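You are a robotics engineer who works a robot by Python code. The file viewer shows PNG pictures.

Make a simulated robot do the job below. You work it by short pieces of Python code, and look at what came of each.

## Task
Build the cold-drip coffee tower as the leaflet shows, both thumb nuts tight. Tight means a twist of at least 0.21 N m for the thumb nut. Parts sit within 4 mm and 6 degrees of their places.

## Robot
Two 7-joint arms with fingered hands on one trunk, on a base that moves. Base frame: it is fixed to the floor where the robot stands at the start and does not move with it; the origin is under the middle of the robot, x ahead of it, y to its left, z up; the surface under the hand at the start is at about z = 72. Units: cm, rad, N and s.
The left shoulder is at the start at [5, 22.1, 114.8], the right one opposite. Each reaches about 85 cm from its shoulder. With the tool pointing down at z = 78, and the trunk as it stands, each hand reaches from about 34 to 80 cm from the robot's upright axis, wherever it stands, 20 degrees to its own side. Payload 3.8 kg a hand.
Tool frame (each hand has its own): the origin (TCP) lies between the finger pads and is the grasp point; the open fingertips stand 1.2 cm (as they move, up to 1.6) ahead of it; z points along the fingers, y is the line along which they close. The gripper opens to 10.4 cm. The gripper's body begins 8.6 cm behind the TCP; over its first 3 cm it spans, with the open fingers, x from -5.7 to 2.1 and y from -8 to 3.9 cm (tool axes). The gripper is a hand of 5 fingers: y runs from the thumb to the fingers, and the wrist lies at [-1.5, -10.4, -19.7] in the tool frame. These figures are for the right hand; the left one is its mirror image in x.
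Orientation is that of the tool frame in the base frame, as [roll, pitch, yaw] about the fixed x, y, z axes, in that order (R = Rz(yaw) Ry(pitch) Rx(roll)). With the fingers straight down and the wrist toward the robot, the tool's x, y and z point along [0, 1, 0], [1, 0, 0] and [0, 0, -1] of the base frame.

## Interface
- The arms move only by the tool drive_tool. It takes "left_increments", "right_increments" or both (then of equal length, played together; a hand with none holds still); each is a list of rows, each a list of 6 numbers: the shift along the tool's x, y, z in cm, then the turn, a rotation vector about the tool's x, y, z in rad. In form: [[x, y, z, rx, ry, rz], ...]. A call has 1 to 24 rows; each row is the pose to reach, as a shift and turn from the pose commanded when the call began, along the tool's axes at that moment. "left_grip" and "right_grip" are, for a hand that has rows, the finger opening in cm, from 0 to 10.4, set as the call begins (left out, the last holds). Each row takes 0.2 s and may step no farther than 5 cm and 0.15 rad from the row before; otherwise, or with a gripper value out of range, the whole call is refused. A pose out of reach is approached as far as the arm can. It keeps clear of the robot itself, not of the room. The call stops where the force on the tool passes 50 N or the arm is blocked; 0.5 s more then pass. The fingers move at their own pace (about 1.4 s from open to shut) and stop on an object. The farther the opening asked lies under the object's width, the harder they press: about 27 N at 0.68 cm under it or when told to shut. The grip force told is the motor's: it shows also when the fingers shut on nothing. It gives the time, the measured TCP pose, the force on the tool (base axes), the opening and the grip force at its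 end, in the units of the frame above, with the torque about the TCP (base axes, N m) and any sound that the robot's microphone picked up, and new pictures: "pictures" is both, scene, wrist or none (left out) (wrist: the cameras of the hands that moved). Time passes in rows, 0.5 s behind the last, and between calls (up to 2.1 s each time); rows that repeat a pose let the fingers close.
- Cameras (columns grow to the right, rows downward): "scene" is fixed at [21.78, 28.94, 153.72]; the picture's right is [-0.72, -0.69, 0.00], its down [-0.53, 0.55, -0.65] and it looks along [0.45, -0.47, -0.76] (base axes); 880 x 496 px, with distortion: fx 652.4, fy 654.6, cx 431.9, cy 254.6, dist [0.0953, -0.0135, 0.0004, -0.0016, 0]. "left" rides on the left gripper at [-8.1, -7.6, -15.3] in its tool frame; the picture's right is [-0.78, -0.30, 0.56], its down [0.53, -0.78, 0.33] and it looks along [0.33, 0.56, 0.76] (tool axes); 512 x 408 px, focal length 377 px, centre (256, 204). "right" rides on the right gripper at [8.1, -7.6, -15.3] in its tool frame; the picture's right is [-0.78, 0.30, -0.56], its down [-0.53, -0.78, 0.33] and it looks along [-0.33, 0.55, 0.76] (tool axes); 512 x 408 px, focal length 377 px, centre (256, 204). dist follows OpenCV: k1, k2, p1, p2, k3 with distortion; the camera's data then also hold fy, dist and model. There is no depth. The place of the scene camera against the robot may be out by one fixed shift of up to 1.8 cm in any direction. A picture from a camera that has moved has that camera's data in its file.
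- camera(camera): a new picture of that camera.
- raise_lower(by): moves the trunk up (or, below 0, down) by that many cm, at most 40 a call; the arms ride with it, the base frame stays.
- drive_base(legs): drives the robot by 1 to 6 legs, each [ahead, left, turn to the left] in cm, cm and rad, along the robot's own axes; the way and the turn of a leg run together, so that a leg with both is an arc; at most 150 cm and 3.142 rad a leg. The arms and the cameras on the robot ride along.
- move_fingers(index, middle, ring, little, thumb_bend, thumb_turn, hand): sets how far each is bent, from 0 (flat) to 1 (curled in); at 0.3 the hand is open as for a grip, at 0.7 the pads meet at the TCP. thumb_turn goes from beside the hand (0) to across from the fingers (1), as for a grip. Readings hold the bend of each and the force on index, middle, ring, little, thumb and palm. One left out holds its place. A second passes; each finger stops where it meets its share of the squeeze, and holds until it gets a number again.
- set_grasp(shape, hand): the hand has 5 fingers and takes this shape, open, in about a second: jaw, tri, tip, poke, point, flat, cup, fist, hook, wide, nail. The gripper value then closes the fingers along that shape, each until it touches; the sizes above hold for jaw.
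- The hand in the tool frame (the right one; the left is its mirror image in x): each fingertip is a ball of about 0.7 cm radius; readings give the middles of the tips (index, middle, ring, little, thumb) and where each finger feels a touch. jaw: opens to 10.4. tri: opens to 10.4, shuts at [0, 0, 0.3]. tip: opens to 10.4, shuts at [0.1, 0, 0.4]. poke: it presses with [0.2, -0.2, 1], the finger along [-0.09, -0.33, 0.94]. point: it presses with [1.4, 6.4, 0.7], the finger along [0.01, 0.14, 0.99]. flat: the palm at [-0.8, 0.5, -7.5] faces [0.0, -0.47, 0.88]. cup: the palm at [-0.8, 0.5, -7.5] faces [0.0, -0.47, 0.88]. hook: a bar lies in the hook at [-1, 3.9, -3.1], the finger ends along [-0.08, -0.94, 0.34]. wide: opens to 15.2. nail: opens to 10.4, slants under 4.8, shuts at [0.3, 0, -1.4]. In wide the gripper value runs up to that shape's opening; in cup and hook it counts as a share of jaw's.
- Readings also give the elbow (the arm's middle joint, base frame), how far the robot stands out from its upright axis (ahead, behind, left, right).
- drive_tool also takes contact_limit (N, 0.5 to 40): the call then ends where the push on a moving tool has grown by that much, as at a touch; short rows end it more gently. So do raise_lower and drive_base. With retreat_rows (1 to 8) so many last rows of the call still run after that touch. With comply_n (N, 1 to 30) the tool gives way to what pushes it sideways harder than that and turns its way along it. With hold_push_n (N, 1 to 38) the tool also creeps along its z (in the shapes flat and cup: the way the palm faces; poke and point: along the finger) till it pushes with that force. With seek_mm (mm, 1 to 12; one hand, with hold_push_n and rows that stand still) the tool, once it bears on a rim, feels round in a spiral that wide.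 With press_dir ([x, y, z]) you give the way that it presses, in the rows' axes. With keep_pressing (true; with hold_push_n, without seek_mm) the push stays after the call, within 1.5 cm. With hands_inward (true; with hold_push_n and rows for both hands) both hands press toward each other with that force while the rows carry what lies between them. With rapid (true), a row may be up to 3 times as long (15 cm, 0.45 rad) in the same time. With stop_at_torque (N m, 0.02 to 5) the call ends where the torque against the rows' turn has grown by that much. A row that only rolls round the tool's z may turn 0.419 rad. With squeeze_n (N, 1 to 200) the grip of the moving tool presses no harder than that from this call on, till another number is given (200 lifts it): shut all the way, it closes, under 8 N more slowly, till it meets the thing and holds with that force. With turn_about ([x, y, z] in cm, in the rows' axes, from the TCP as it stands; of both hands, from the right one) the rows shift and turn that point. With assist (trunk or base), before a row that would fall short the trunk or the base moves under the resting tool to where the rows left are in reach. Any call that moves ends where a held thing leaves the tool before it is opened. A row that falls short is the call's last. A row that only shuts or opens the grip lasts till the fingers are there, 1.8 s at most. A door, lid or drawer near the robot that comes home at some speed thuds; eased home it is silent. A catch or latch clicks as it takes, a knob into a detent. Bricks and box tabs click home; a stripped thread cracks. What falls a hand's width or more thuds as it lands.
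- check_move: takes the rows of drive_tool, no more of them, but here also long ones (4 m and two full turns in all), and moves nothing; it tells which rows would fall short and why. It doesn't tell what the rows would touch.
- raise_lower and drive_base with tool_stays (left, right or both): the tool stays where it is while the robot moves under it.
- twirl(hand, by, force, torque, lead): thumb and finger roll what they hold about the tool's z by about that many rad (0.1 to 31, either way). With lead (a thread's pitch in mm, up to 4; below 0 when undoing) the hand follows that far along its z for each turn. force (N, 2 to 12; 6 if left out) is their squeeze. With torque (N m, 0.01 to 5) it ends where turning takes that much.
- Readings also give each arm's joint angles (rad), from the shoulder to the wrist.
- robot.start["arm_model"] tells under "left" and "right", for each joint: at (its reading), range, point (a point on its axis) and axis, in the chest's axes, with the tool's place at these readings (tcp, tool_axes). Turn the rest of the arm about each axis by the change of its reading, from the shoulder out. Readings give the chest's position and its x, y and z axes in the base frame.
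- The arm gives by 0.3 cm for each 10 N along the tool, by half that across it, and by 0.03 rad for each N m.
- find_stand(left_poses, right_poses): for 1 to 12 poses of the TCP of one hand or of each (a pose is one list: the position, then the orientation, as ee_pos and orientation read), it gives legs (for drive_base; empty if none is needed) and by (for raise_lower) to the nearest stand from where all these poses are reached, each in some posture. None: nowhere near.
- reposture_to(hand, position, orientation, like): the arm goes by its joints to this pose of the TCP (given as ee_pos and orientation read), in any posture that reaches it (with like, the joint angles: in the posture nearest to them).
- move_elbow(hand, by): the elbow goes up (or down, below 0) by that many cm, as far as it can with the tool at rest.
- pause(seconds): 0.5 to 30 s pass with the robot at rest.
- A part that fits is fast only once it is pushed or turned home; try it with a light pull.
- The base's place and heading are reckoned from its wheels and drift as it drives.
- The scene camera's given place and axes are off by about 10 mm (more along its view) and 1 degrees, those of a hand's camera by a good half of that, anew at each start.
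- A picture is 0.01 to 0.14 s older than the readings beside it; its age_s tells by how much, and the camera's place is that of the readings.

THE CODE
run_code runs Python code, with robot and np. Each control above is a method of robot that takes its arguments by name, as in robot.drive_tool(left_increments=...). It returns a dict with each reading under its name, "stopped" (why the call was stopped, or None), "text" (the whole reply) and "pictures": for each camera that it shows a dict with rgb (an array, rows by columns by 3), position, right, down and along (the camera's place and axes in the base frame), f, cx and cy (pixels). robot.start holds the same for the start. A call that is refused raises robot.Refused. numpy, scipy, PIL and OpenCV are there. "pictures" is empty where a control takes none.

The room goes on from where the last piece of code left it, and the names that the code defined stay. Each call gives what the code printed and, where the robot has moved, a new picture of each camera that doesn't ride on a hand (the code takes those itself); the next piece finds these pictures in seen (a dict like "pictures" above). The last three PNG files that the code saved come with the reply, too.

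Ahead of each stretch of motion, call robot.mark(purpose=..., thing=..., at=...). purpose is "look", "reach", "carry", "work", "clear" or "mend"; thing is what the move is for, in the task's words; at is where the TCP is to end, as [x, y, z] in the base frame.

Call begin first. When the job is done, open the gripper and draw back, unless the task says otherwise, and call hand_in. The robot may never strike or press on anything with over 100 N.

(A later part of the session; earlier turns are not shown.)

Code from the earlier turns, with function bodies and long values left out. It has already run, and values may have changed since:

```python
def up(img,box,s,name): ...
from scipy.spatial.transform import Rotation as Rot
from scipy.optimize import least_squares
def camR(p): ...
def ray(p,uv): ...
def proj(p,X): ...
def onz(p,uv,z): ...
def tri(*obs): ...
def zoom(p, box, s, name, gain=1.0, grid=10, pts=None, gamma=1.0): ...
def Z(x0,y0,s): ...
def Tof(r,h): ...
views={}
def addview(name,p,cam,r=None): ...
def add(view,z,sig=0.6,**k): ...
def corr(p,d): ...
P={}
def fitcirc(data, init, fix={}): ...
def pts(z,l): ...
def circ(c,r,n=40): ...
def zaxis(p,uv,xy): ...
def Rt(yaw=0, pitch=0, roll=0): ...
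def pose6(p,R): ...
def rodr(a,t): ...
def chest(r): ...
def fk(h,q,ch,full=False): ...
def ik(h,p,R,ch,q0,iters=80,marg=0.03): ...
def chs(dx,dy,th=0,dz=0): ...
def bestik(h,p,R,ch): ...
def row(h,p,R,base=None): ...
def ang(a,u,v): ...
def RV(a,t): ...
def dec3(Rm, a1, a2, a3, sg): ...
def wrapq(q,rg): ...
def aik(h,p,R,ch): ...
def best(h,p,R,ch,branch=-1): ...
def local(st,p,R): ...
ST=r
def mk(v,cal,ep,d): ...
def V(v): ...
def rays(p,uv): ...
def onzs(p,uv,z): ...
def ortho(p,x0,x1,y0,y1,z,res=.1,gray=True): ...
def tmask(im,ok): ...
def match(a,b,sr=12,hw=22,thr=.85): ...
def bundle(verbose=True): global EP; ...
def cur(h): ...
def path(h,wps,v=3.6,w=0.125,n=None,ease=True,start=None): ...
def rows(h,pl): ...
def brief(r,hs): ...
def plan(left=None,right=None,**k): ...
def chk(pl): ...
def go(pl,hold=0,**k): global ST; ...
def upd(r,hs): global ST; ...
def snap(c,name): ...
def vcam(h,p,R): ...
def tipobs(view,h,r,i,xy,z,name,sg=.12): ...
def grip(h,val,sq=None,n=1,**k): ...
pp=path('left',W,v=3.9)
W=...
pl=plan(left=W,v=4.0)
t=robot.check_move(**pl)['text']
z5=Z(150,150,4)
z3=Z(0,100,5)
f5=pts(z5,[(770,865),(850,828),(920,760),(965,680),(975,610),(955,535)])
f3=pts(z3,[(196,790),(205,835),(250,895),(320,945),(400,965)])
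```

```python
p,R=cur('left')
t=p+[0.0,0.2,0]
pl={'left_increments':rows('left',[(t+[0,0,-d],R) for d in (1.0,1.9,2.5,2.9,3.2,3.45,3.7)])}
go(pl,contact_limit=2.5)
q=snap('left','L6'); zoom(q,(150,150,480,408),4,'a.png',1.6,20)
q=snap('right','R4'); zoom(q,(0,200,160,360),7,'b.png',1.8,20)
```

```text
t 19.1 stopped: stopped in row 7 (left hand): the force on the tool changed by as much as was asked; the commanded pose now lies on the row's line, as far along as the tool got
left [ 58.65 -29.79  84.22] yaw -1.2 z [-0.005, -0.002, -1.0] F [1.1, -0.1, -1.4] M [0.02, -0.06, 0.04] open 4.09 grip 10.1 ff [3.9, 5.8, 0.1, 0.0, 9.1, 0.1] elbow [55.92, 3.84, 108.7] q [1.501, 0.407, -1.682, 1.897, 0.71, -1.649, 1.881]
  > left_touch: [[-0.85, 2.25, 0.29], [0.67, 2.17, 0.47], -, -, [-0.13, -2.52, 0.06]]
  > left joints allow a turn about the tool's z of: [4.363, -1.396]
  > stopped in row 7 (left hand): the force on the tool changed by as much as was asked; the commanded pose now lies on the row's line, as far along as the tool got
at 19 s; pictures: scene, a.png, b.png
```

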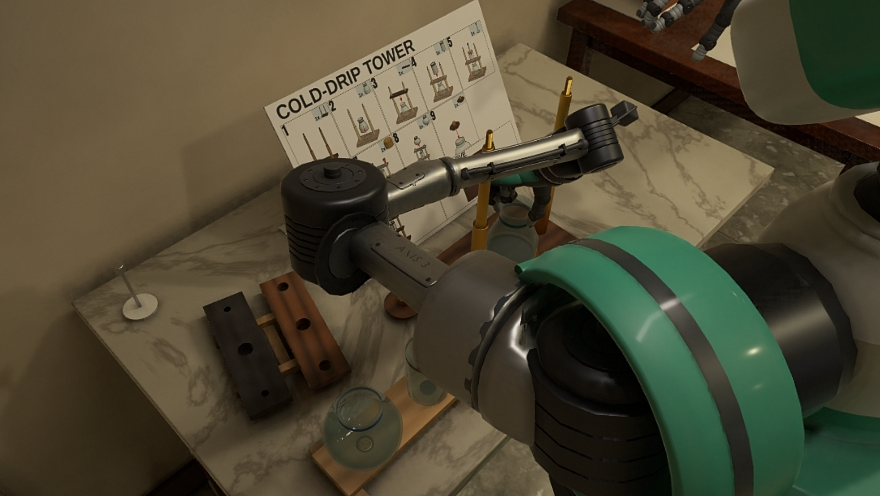

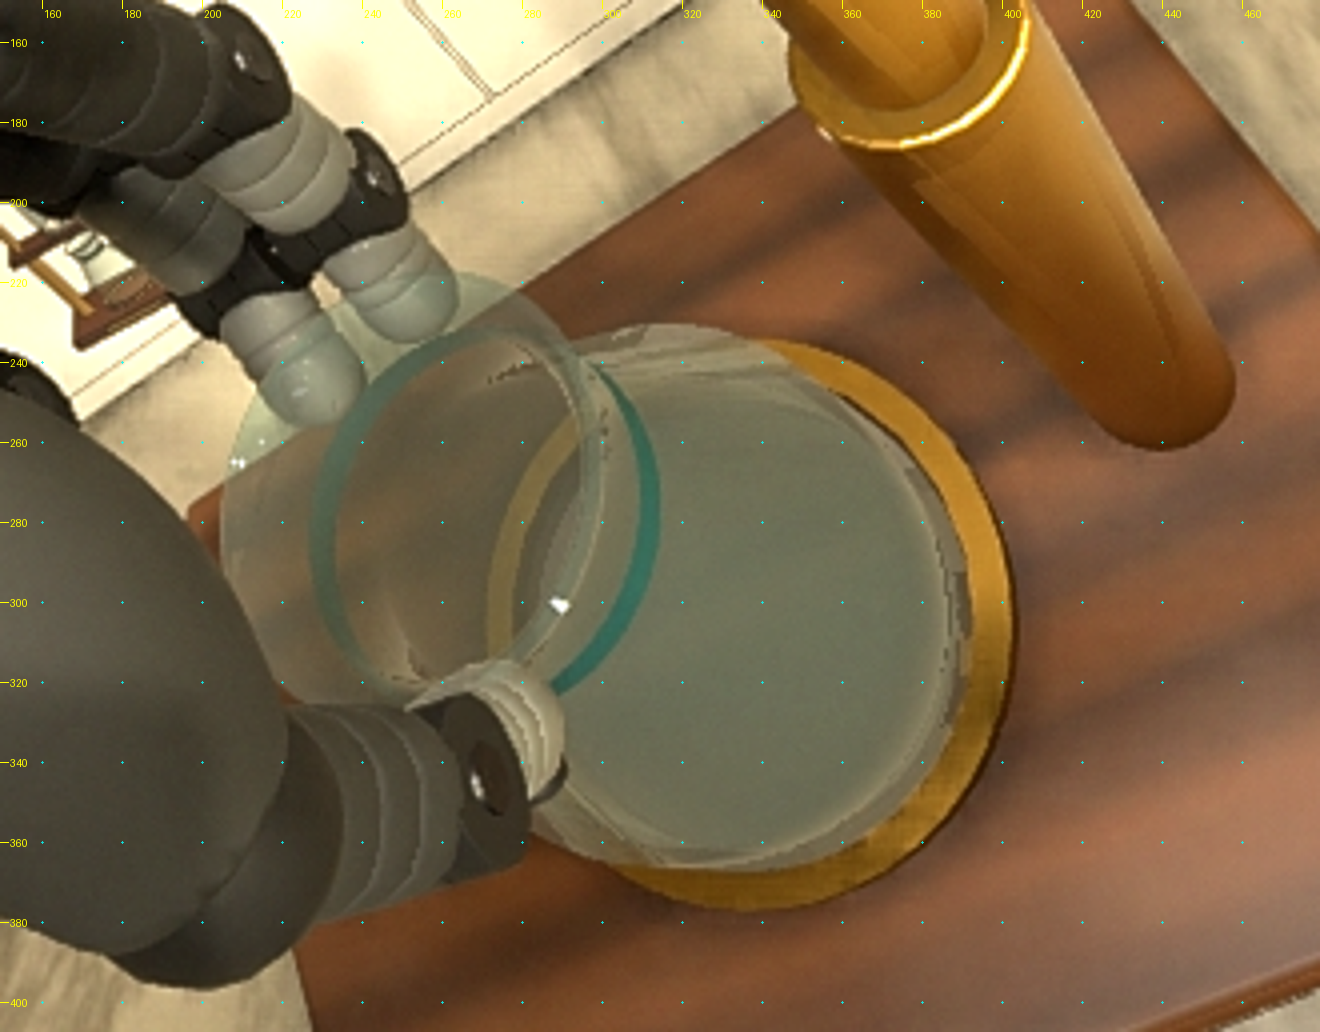

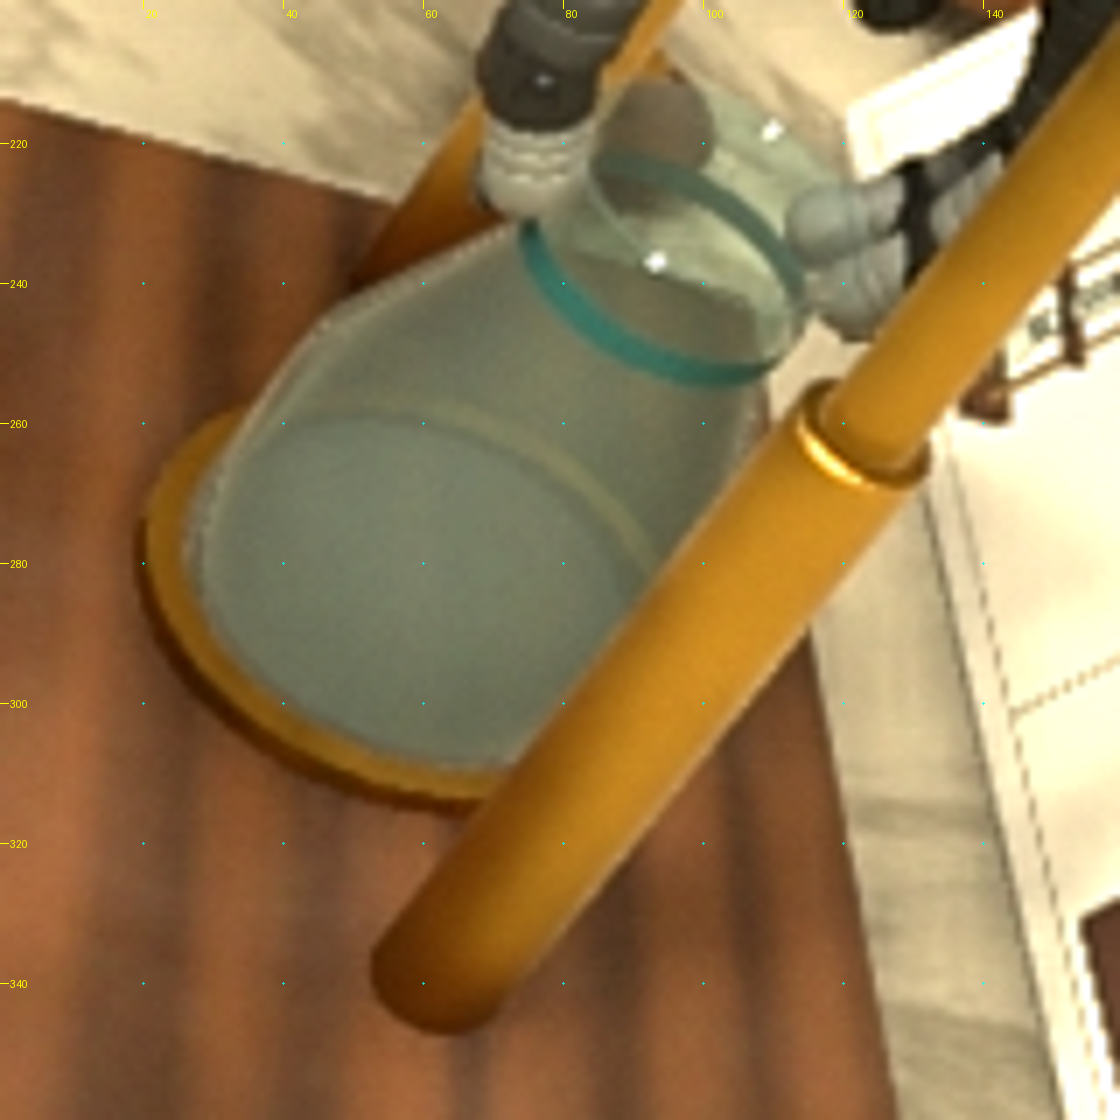

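```python
EST={h:Tof(ST,h) for h in('left','right')}
EST['left']=(np.array([58.7,-29.92,84.22]),EST['left'][1])
def cur(h): return EST[h]
def blend(a,b,g):
    return a[0]+g*(b[0]-a[0]),Rot.from_rotvec(g*Rot.from_matrix(b[1]@a[1].T).as_rotvec()).as_matrix()@a[1]
def app(T,rw): return T[0]+T[1]@np.array(rw[:3]),T[1]@Rot.from_rotvec(rw[3:]).as_matrix()
def go(pl,hold=0,**k):
    global ST
    if hold: pl={a:list(b)+[b[-1]]*hold for a,b in pl.items()}
    r=robot.drive_tool(**pl,**k); ST=r
    for h in('left','right'):
        m=Tof(r,h); rw=pl.get(h+'_increments')
        if rw is None: EST[h]=blend(EST[h],m,.15); continue
        pr=app(EST[h],rw[-1]); d=m[0]-pr[0]
        if r['stopped'] or any(x in k for x in('hold_push_n','comply_n','seek_mm','turn_about')) or np.linalg.norm(d)>.6: EST[h]=m
        else: EST[h]=blend(pr,m,.55 if np.linalg.norm(rw[-1][:3])>10 else .3)
        print(h,'reading-plan',d,'rot',np.round(Rot.from_matrix(m[1]@pr[1].T).as_rotvec(),3).tolist())
    brief(r,[a.split('_')[0] for a in pl]); return r
def upd(r,hs,g=.3):
    global ST
    ST=r
    for h in hs: EST[h]=blend(EST[h],Tof(r,h),g)
    brief(r,hs); return r
def snap(c,name):
    r=robot.camera(camera=c); p=dict(r['pictures'][c])
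    if c!='scene':
        m=Tof(ST,c); e=EST[c]; Rd=e[1]@m[1].T
        p['position']=e[0]+Rd@(np.array(p['position'])-m[0])
        for k in('right','down','along'): p[k]=Rd@np.array(p[k])
    addview(name,p,c,ST); views[name]['ep']=0 if c=='scene' else 1; views[name]['d']=np.zeros(6); views[name]['T']=EST.get(c); return V(name)
def safe(pl):
    t=robot.check_move(**pl)['text'];print(len(list(pl.values())[0]),'rows',t.split('\n')[0][:300]); return t.startswith('every')
def hd(a,b): d=P[b]-P[a]; return np.degrees(np.arctan2(d[1],d[0]))
print('brown dir',hd('bhn','bhf'),hd('bnl','bfl'),hd('bnr','bfr'),'dark',hd('dhn','dhf'),'posts',hd('pLt','pRt'),hd('pL1','pR1'))
print(np.linalg.norm(P['bhn']-P['bhf']),np.linalg.norm(P['dhn']-P['dhf']),np.linalg.norm(P['pLt']-P['pRt']),np.linalg.norm(P['bfl']-P['bfr']),P['bhc'],(P['bhn']+P['bhf'])/2)
p,R=cur('left')
robot.mark(purpose='clear',thing='carafe',at=[58.6,-30,100])
W=[(p+[0,-.1,10],R),((59.3,-29.8,102),R),((62,-24,107.5),Rt(-15)),((67,-9,101),Rt(-60)),((70.5,0.5,89),Rt(-98)),((71.1,1.1,83),Rt(-106.4))]
pl=plan(left=W,v=4.4,w=.14); pl['left_increments']=[[0]*6]*2+pl['left_increments']
if safe(pl):
    go(pl,left_grip=6.9); print(ST['left_fingertips'])
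    q=snap('left','L7'); zoom(q,(150,100,512,408),3.5,'a.png',1.6,20,pts=proj(q,[P[n] for n in 'bhc bhn bhf bnl bnr bfl bfr dhn dhc dnl dnr'.split()]))
    q=snap('right','R5'); zoom(q,(0,200,160,360),7,'b.png',1.8,20)
```

```text
brown dir -16.68132592458586 -16.55757106341252 -16.74998977614053 dark -16.856107233169638 posts -91.1550774313207 -91.069083763616
15.616130265265966 15.57191017281719 15.661020496180116 5.784513638008485 [71.11  1.09 74.73] [71.13  1.17 74.73]
22 rows every row is in reach
left reading-plan [-0.12  0.06  0.14] rot [0.001, -0.001, 0.001]
t 24.9 stopped: None
left [70.98  1.16 83.14] yaw -106.3 z [0.001, 0.001, -1.0] F [-0.7, 0.4, 0.2] M [0.01, 0.03, 0.04] open 6.88 grip 0.1 ff [0.1, 0.0, 0.0, 0.0, 0.0, 0.0] elbow [47.22, 26.0, 110.94] q [1.358, 1.257, -1.457, 1.48, 2.142, -1.194, -1.461]
  > left joints allow a turn about the tool's z of: [1.92, -3.84]
[[-0.89, 4.1, 0.34], [0.91, 4.25, 0.34], [2.48, -0.72, -5.54], [3.81, -0.85, -6.15], [-0.02, -4.29, 0.29]]
at 25 s; pictures: scene, a.png, b.png
```

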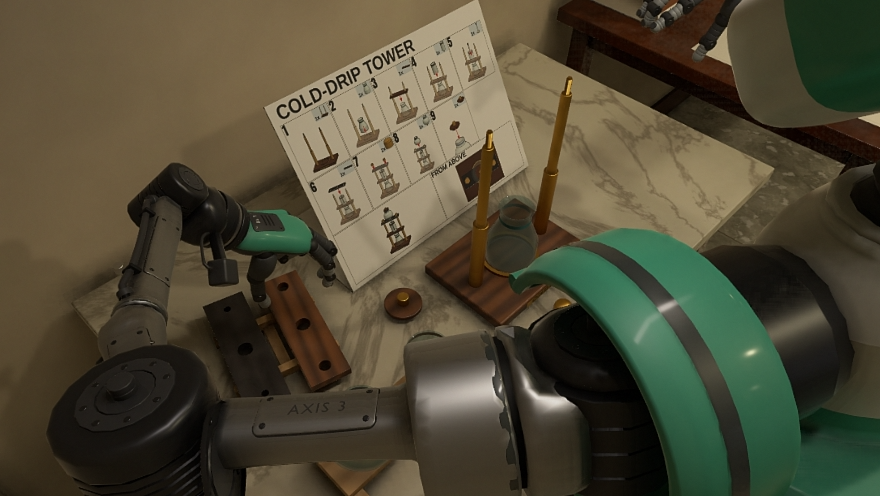

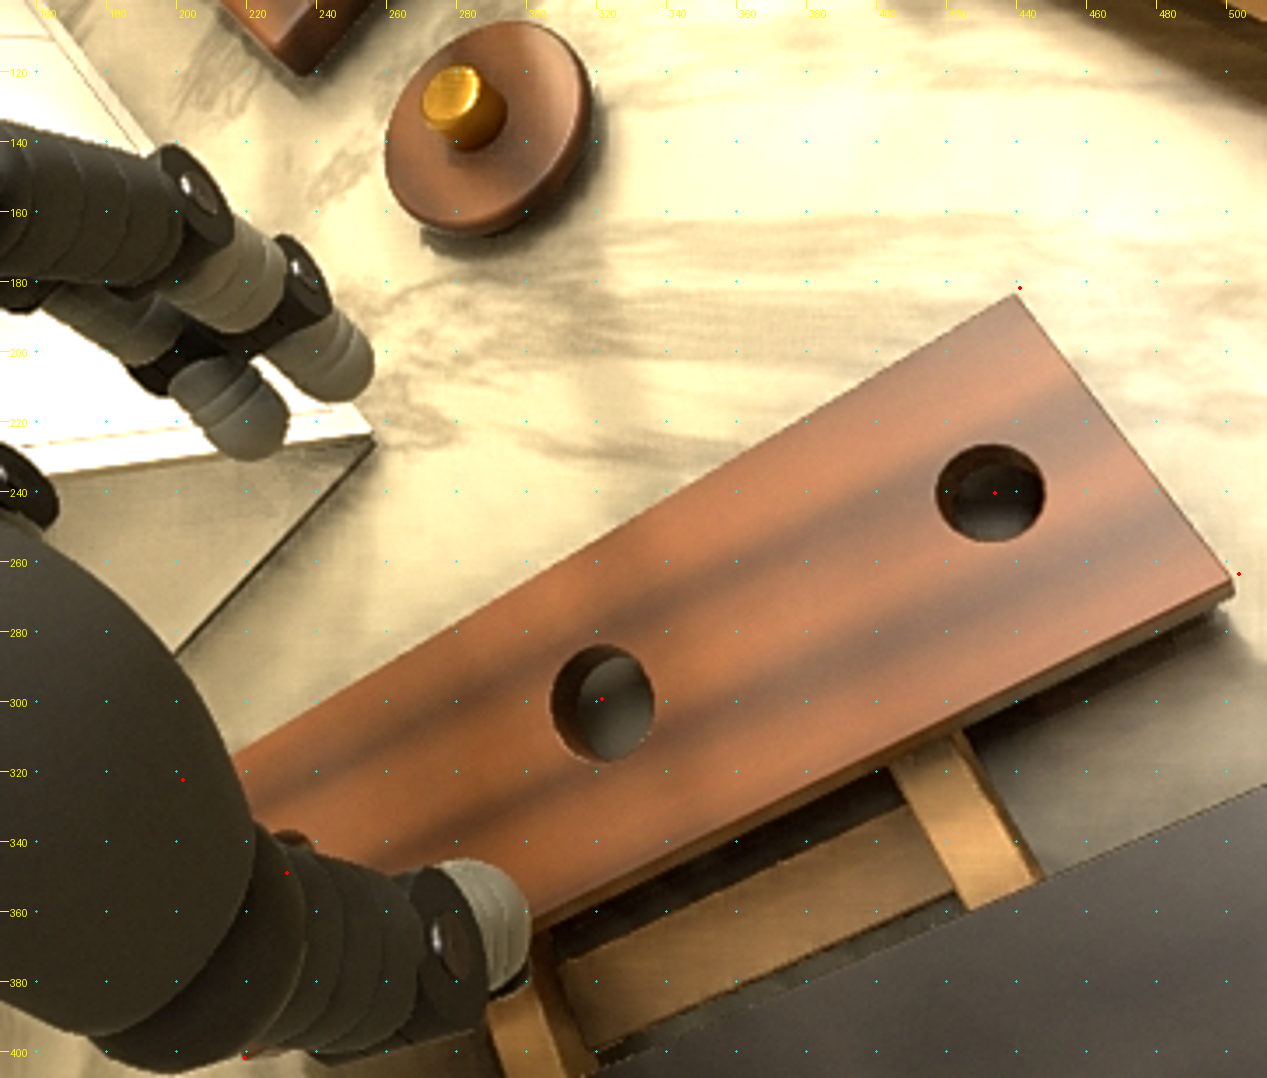

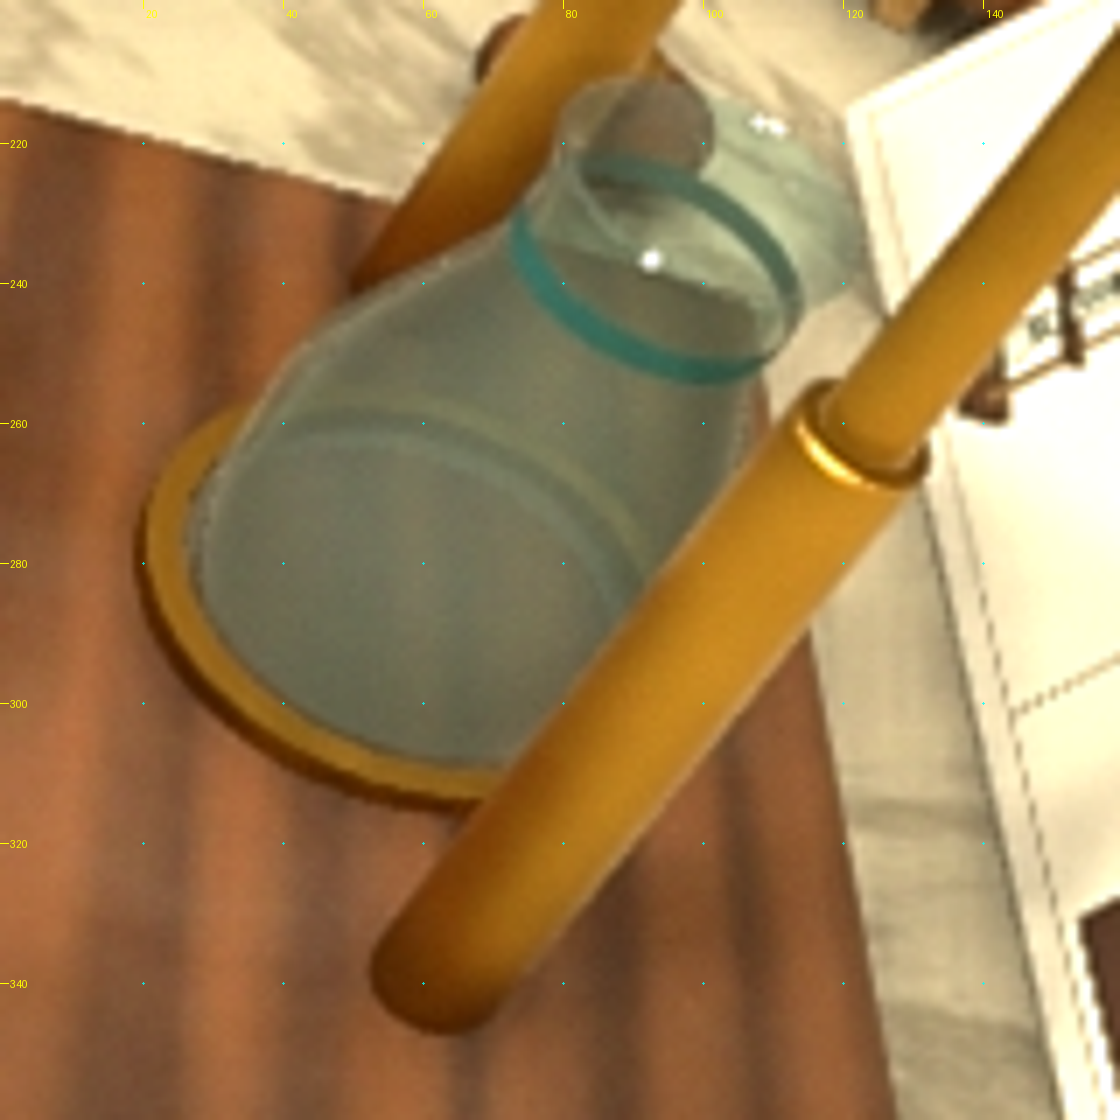

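```python
import inspect
z=Z(150,100,3.5)
add('L7',z,0.6,bhc=(603,703),bhn=(990,493),bnr=(1015,293),bnl=(1231,578),knob=(451,95))
tipobs('L7','left',ST,0,(333,360),z,'t7i');tipobs('L7','left',ST,1,(246,418),z,'t7m')
bundle()
for n in ['pLt','pL2','pL1','pL0','pRt','bhc','bhn','bhf','dhc','knob']: print(n,P[n])
q=V('L7'); zb_=P['bhc'][2]
e=[onz(q,z(*xy),zb_) for xy in [(240,751),(1015,293),(540,918),(1231,578)]]; print(np.array(e))
print('edge dirs',[np.degrees(np.arctan2(*(e[i]-e[i+1])[1::-1])) for i in(0,2)])
print('hole',fitcirc([(q,pts(z,[(935,493),(990,444),(1046,493),(990,543)]))],[63,3,74.7,1],{2:zb_}),fitcirc([(q,pts(z,[(551,703),(603,644),(655,703),(605,762)]))],[71,1,74.7,1],{2:zb_}))
print('dark edge',onz(q,z(1260,787),zb_),onz(q,z(620,1062),zb_))
print('post r', fitcirc([(V('L5'),pts(z5,[(940,215),(990,238),(1040,215),(1060,165)]))],[58.4,-37.8,86.8,.8],{2:P['pR1'][2]}))
print('cur',cur('left'))
```

```text
cost 49.4 n 551 {'scene': [1.242, 1.261, 1.226, 0.016, 0.009, -0.003], 'left': [0.06, -0.041, 0.175, -0.001, 0.008, 0.008], 'right': [-0.155, -0.036, 0.158, -0.004, 0.006, -0.006]} EP [0.1522, 0.0493, 0.0041] zt 72.08
sd [0.064, 0.06, 0.093, 0.002, 0.002, 0.002, 0.093, 0.078, 0.092, 0.002, 0.002, 0.002, 0.078, 0.074, 0.002, 0.102]
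pLt [ 58.71 -22.2  102.75]
pL2 [ 58.7  -22.24 100.37]
pL1 [ 58.68 -22.22  86.83]
pL0 [ 58.69 -22.21  74.15]
pRt [ 58.39 -37.85 102.72]
bhc [71.12  1.09 74.72]
bhn [63.66  3.34 74.73]
bhf [78.64 -1.09 74.73]
dhc [73.57  9.16 74.75]
knob [ 64.39 -12.25  74.69]
[[78.12 -3.97 74.72]
 [60.75  1.22 74.72]
 [74.57  3.11 74.72]
 [62.39  6.68 74.72]]
edge dirs [np.float64(-16.617196144499932), np.float64(-16.347259536214086)]
hole (array([63.67,  3.32, 74.72,  0.85]), 0.001) (array([71.11,  1.09, 74.72,  1.06]), 0.012)
dark edge [64.46  8.86 74.72] [74.87  5.75 74.72]
post r (array([ 58.44, -37.85,  86.84,   0.69]), 0.006)
cur (array([71.03,  1.13, 83.08]), array([[ 0.96, -0.28,  0.  ],
       [-0.28, -0.96,  0.  ],
       [ 0.  , -0.  , -1.  ]]))
at 25 s; pictures: none, as the robot has not moved
```

```python
g=np.array([71.13,1.11,74.42]);Rg=Rt(-106.55)
robot.mark(purpose='reach',thing='brown shelf',at=g.tolist())
pl={'left_increments':rows('left',[(g+[0,0,d],Rg) for d in (7,4.3,2.2,0.9,0.25,0)])}
r=go(pl)
if abs(r['left_wrist_force'][2])<2.5:
    grip('left',0,18)
q=snap('left','L8'); zoom(q,(150,60,512,408),3.5,'a.png',1.6,20,pts=proj(q,[P[n] for n in 'bhc bhn bhf bnl bnr bfl bfr dhn dhc dnl dnr'.split()]))
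```

```text
left reading-plan [-0.05  0.03  0.13] rot [0.003, -0.004, -0.002]
t 26.5 stopped: None
left [71.08  1.14 74.55] yaw -106.7 z [0.004, 0.003, -1.0] F [-0.8, 0.6, 0.3] M [0.02, 0.01, -0.01] open 6.88 grip 0.1 ff [0.0, 0.0, 0.1, 0.1, 0.1, 0.0] elbow [48.38, 24.25, 107.46] q [1.196, 1.143, -1.464, 1.319, 2.161, -1.086, -1.616]
  > left joints allow a turn about the tool's z of: [1.745, -0.873]
left reading-plan [-0.05  0.02  0.1 ] rot [0.002, -0.003, -0.001]
t 28.0 stopped: None
left [71.07  1.14 74.56] yaw -106.7 z [0.004, 0.003, -1.0] F [0.7, -0.6, 0.5] M [0.06, -0.02, 0.04] open 5.06 grip 18.1 ff [9.4, 8.4, 0.1, 0.0, 17.4, 0.0] elbow [48.38, 24.25, 107.46] q [1.196, 1.143, -1.464, 1.321, 2.161, -1.086, -1.616]
  > left_mean force: [-0.19, -0.02, 0.15]
  > left_touch: [[-0.93, 2.82, 0.36], [0.91, 2.79, 0.39], -, -, [0.09, -3.01, 0.31]]
  > right_mean force: [0.31, 0.04, 0.16]
  > left joints allow a turn about the tool's z of: [1.745, -0.873]
[[-1.03, 3.2, 0.45], [0.91, 3.19, 0.39], [2.49, -0.78, -5.99], [3.62, -0.84, -6.61], [0.06, -3.47, 0.24]]
at 28 s; pictures: scene, a.png
```

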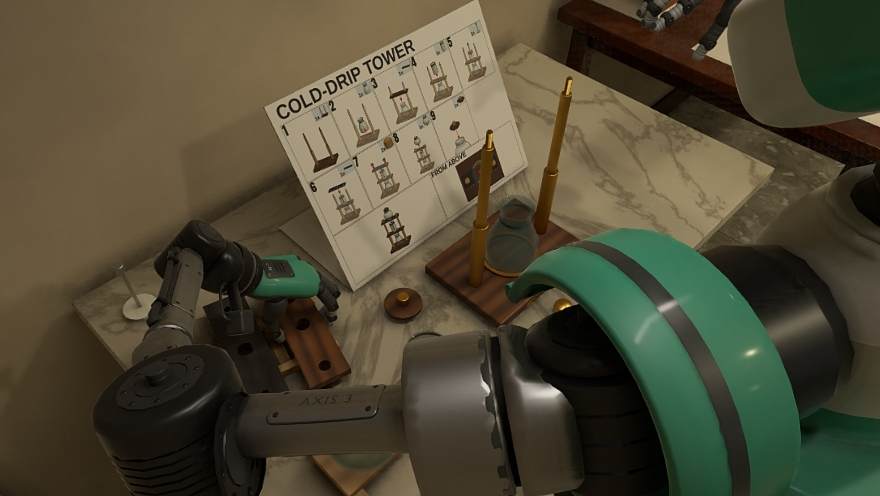

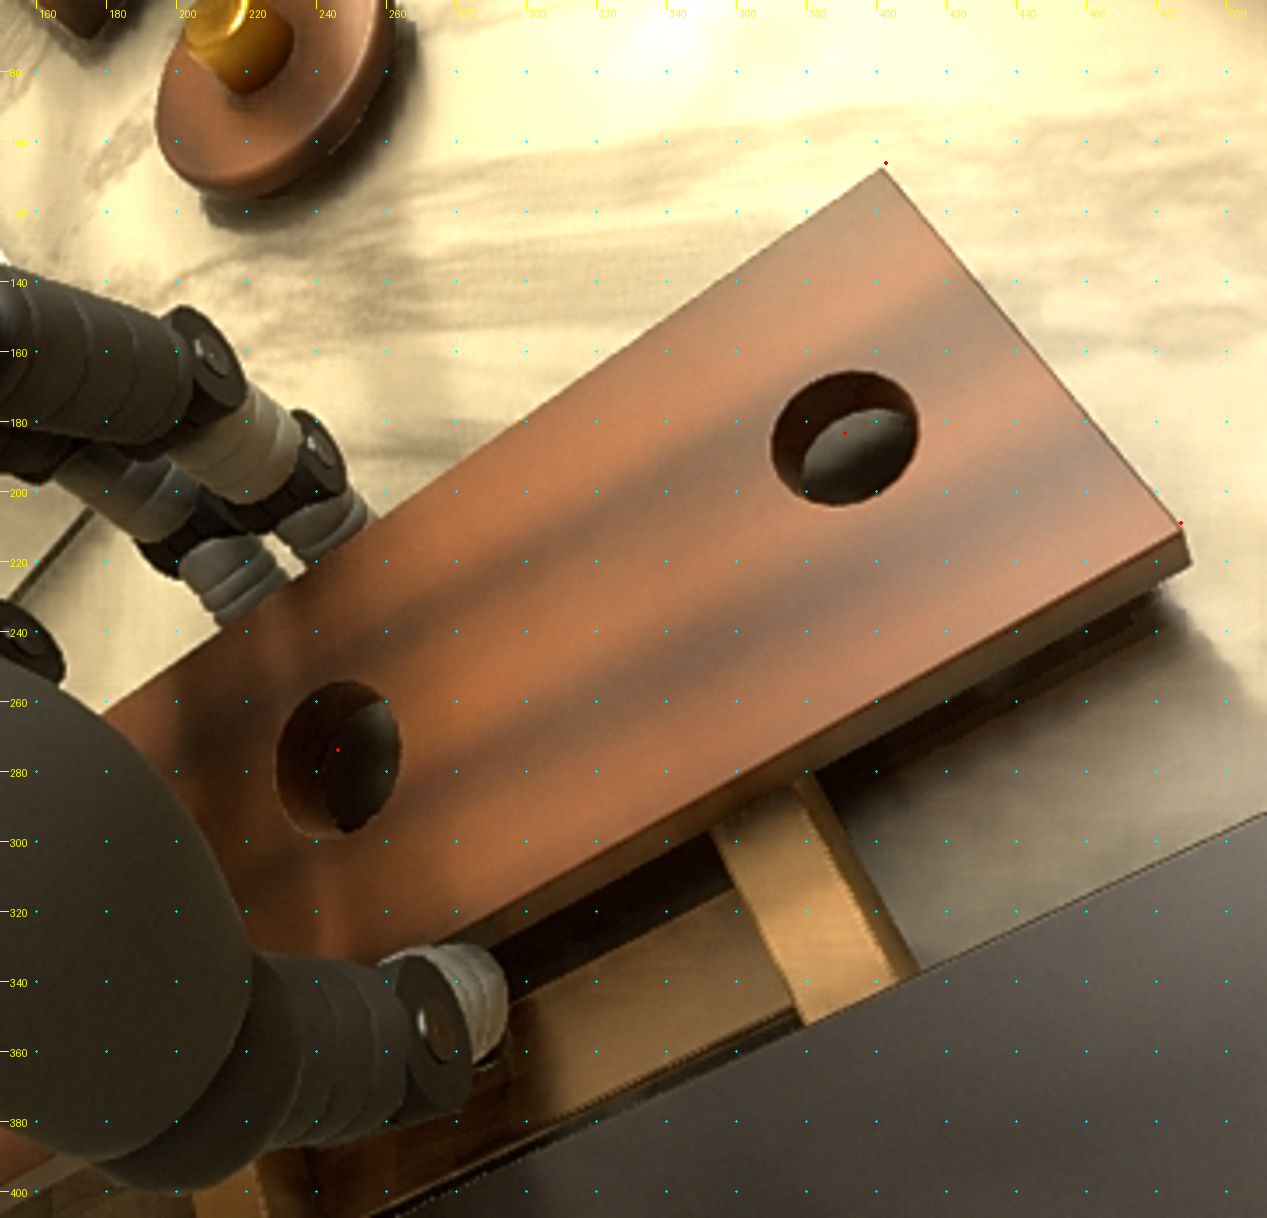

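```python
gb=cur('left')
robot.mark(purpose='carry',thing='brown shelf',at=[58.55,-30.05,87.7])
W=[(gb[0]+[0,0,5],gb[1]),((69.5,-1.5,94),Rt(-86)),((65,-10,105),Rt(-52)),((60.5,-22,107.3),Rt(-16)),((58.6,-29.6,106.3),Rt(-1.6)),((58.55,-30.03,104.9),Rt(-1.15))]
pl=plan(left=W,v=4.0,w=.13)
if safe(pl):
    go(pl); print(ST['left_fingertips'])
    q=snap('left','L9'); zoom(q,(150,60,512,408),3.5,'a.png',1.4,20,pts=proj(q,[P[n] for n in 'pLt pRt pL2 pR2 pR1 pL1'.split()]))
    q=snap('right','R6'); zoom(q,(120,10,290,200),7,'b.png',1.6,10,pts=proj(q,[P[n] for n in 'pLt pRt pL2 pR2 pR1 pL1'.split()]))
```

```text
19 rows every row is in reach
left reading-plan [-0.02  0.26 -0.06] rot [-0.001, 0.003, -0.003]
t 32.3 stopped: None
left [ 58.53 -29.77 104.84] yaw -1.3 z [-0.003, -0.001, -1.0] F [0.3, 0.7, -1.1] M [-0.01, 0.02, -0.01] open 4.99 grip 18.0 ff [9.1, 8.7, 0.0, 0.0, 17.4, 0.0] elbow [55.32, 3.91, 122.87] q [1.986, 0.414, -1.55, 1.909, 1.225, -1.77, 1.778]
  > left_touch: [[-0.87, 2.75, 0.38], [0.86, 2.85, 0.37], -, -, [0.0, -3.04, 0.27]]
  > left joints allow a turn about the tool's z of: [4.014, -1.92]
[[-1.03, 3.2, 0.45], [0.91, 3.19, 0.39], [2.46, -0.43, -6.51], [3.61, -0.48, -7.07], [0.06, -3.47, 0.24]]
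at 32 s; pictures: scene, a.png, b.png
```

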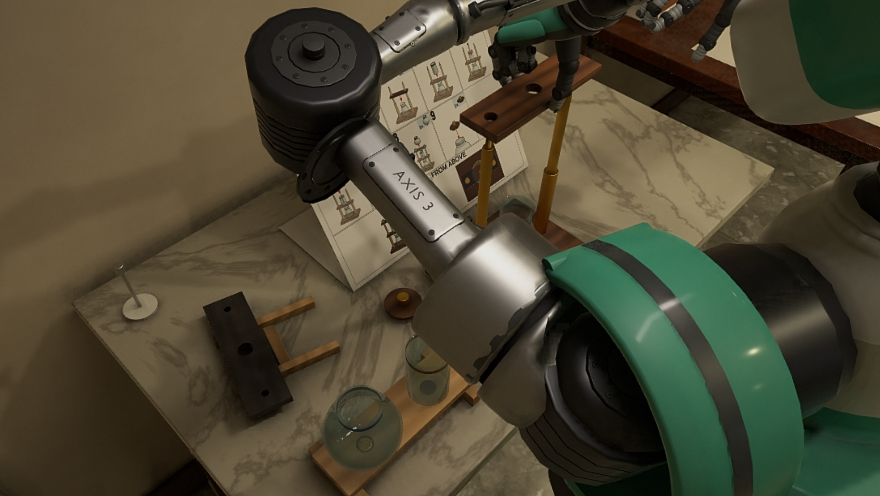

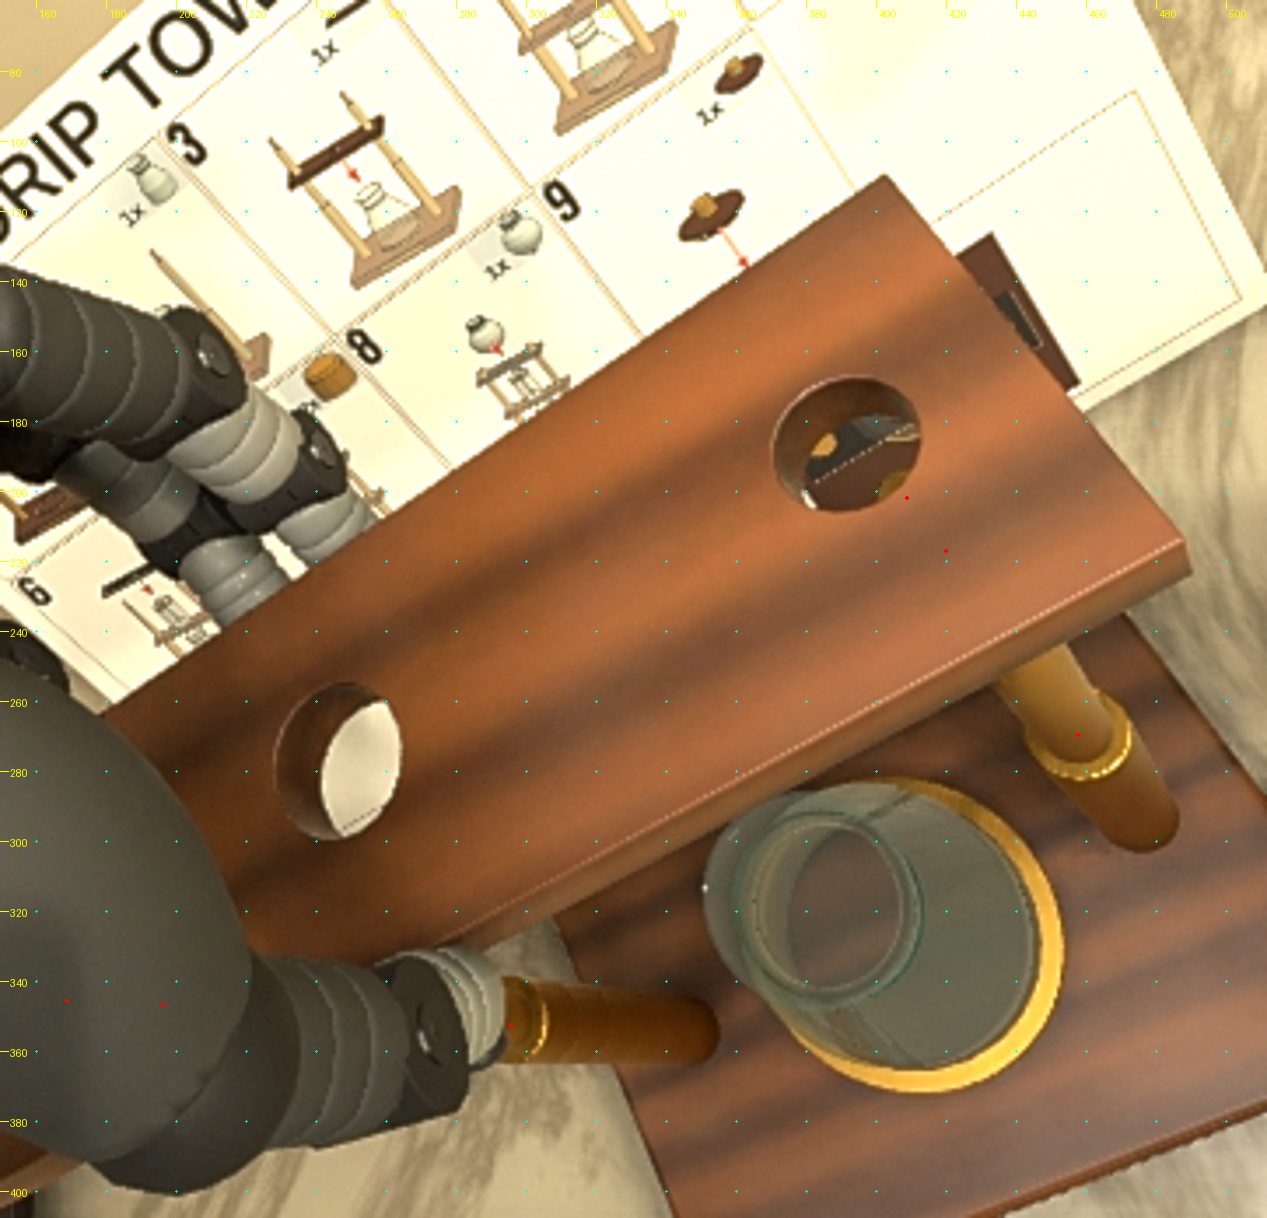

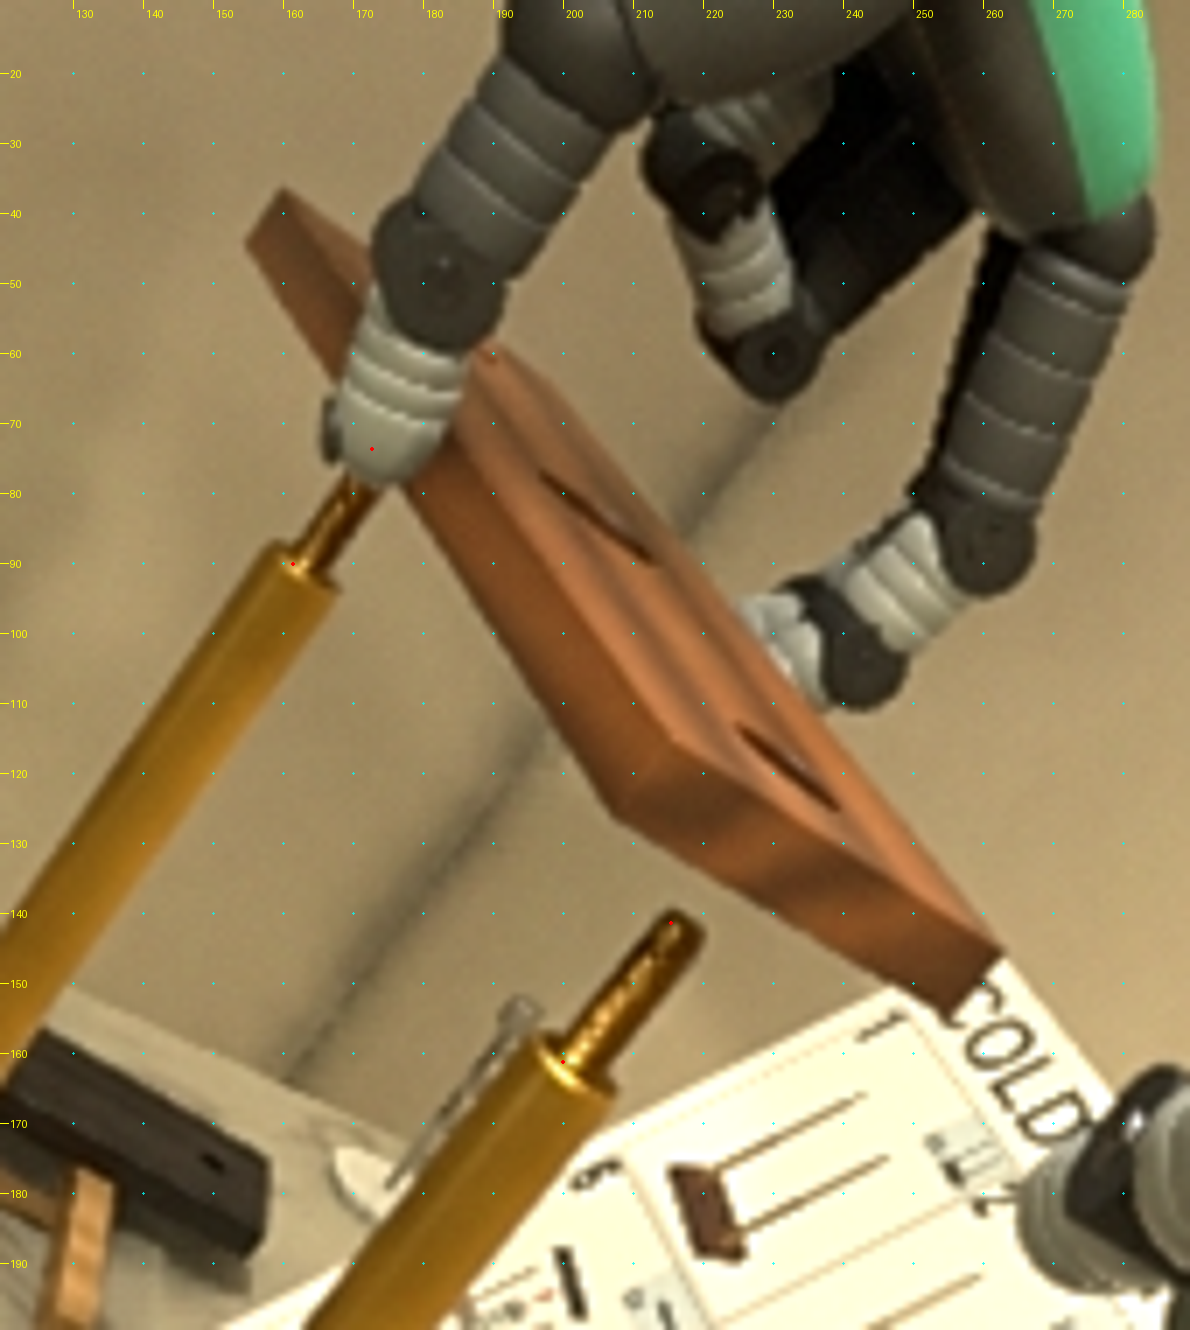

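```python
z9=Z(150,60,3.5);z6=Z(120,10,7)
add('L9',z9,0.7,pR1=(1078,735),pR0=(1143,817),pL0=(688,1030))
add('R6',z6,0.7,pRt=(684,925),pR2=(571,1065),pL2=(303,566))
bundle(False)
def fitshelf(data,c0,hl=7.81,W=2.89,Lh=10.05,th=1.17):
    def model(x):
        W_,L_,t_=x[6:9]
        return {'c':(0,0,0),'hr':(-hl,0,0),'hl':(hl,0,0),'rf':(-L_,W_,0),'rn':(-L_,-W_,0),'rnb':(-L_,-W_,-t_),'rfb':(-L_,W_,-t_),'ln':(L_,-W_,0),'lnb':(L_,-W_,-t_),'lf':(L_,W_,0)}
    B=np.array([[0,1,0],[1,0,0],[0,0,1.]]).T
    def Wd(x,k): return x[:3]+Rot.from_rotvec(x[3:6]).apply(B@np.array(model(x)[k],float))
    def f(x): return np.concatenate([proj(p,Wd(x,k))[0]-np.array(z(*xy)) for p,z,d in data for k,xy in d.items()]+[(x[6:9]-[W,Lh,th])/.03])
    s=least_squares(f,np.r_[c0,0,0,0,W,Lh,th]); x=s.x
    print('centre',x[:3],'rot deg',np.degrees(x[3:6]),'dims',x[6:],'rms %.2f'%np.sqrt(np.mean(s.fun**2)))
    print('hole L',Wd(x,'hl'),'post',P['pLt'],P['pL1']); print('hole R',Wd(x,'hr'),'post',P['pRt'],P['pR1']); return x
dL=(V('L9'),z9,dict(c=(338,761),hr=(847,443),rf=(886,174),rn=(1183,537),rnb=(1190,573)))
dR=(V('R6'),z6,dict(rn=(677,741),rnb=(613,817),rf=(1004,950),rfb=(948,1021),ln=(284,187),lnb=(245,241),hr=(787,766),c=(596,516)))
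x=fitshelf([dL,dR],[58.5,-30,105]); fitshelf([dL],[58.5,-30,105]); fitshelf([dR],[58.5,-30,105]); print(cur('left')[0])
```

```text
centre [ 58.54 -29.8  105.07] rot deg [-0.24  0.4  -1.4 ] dims [ 2.86 10.01  1.16] rms 0.61
hole L [ 58.73 -21.99 105.03] post [ 58.73 -22.2  102.75] [ 58.71 -22.22  86.82]
hole R [ 58.35 -37.61 105.1 ] post [ 58.4  -37.85 102.73] [ 58.4  -37.83  86.84]
centre [ 58.6  -29.8  104.93] rot deg [ 0.82 -0.69 -0.93] dims [ 2.89 10.03  1.17] rms 0.42
hole L [ 58.72 -21.99 105.04] post [ 58.73 -22.2  102.75] [ 58.71 -22.22  86.82]
hole R [ 58.47 -37.61 104.82] post [ 58.4  -37.85 102.73] [ 58.4  -37.83  86.84]
centre [ 58.89 -29.2  105.  ] rot deg [-0.07  0.21 -0.96] dims [ 2.89 10.05  1.17] rms 0.25
hole L [ 59.02 -21.39 104.99] post [ 58.73 -22.2  102.75] [ 58.71 -22.22  86.82]
hole R [ 58.76 -37.01 105.01] post [ 58.4  -37.85 102.73] [ 58.4  -37.83  86.84]
[ 58.54 -29.89 104.87]
at 32 s; pictures: none, as the robot has not moved
```

```python
p,R=cur('left')
R=Rot.from_euler('z',0.2,degrees=True).as_matrix()@R
t=p+[0.02,-0.22,0]
zz=[104.0,102.8,101.9,101.3,100.7,99.5,96,92,89.2,88.4,88.0,87.7,87.4]
pl={'left_increments':rows('left',[((t[0],t[1],v),R) for v in zz])}
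go(pl,contact_limit=5)
q=snap('left','L10'); zoom(q,(150,60,512,408),3.5,'a.png',1.4,20)
q=snap('right','R7'); zoom(q,(0,60,260,360),4,'b.png',1.6,20)
```

```text
left reading-plan [ 0.09 -0.15 13.96] rot [-0.001, 0.003, 0.001]
t 34.7 stopped: stopped in row 6 (left hand): the force on the tool changed by as much as was asked; the commanded pose now lies on the row's line, as far along as the tool got
left [ 58.65 -30.26 101.36] yaw -1.0 z [-0.005, -0.002, -1.0] F [0.3, 0.1, -0.5] M [0.01, -0.05, 0.02] open 4.99 grip 17.9 ff [9.2, 8.8, 0.0, 0.1, 17.6, 0.0] elbow [55.67, 3.21, 120.95] q [1.927, 0.403, -1.592, 1.922, 1.159, -1.742, 1.822]
  > left_touch: [[-0.86, 2.81, 0.36], [0.93, 2.83, 0.42], -, -, [-0.06, -3.03, 0.3]]
  > left joints allow a turn about the tool's z of: [4.189, -1.92]
  > stopped in row 6 (left hand): the force on the tool changed by as much as was asked; the commanded pose now lies on the row's line, as far along as the tool got
at 35 s; pictures: scene, a.png, b.png
```

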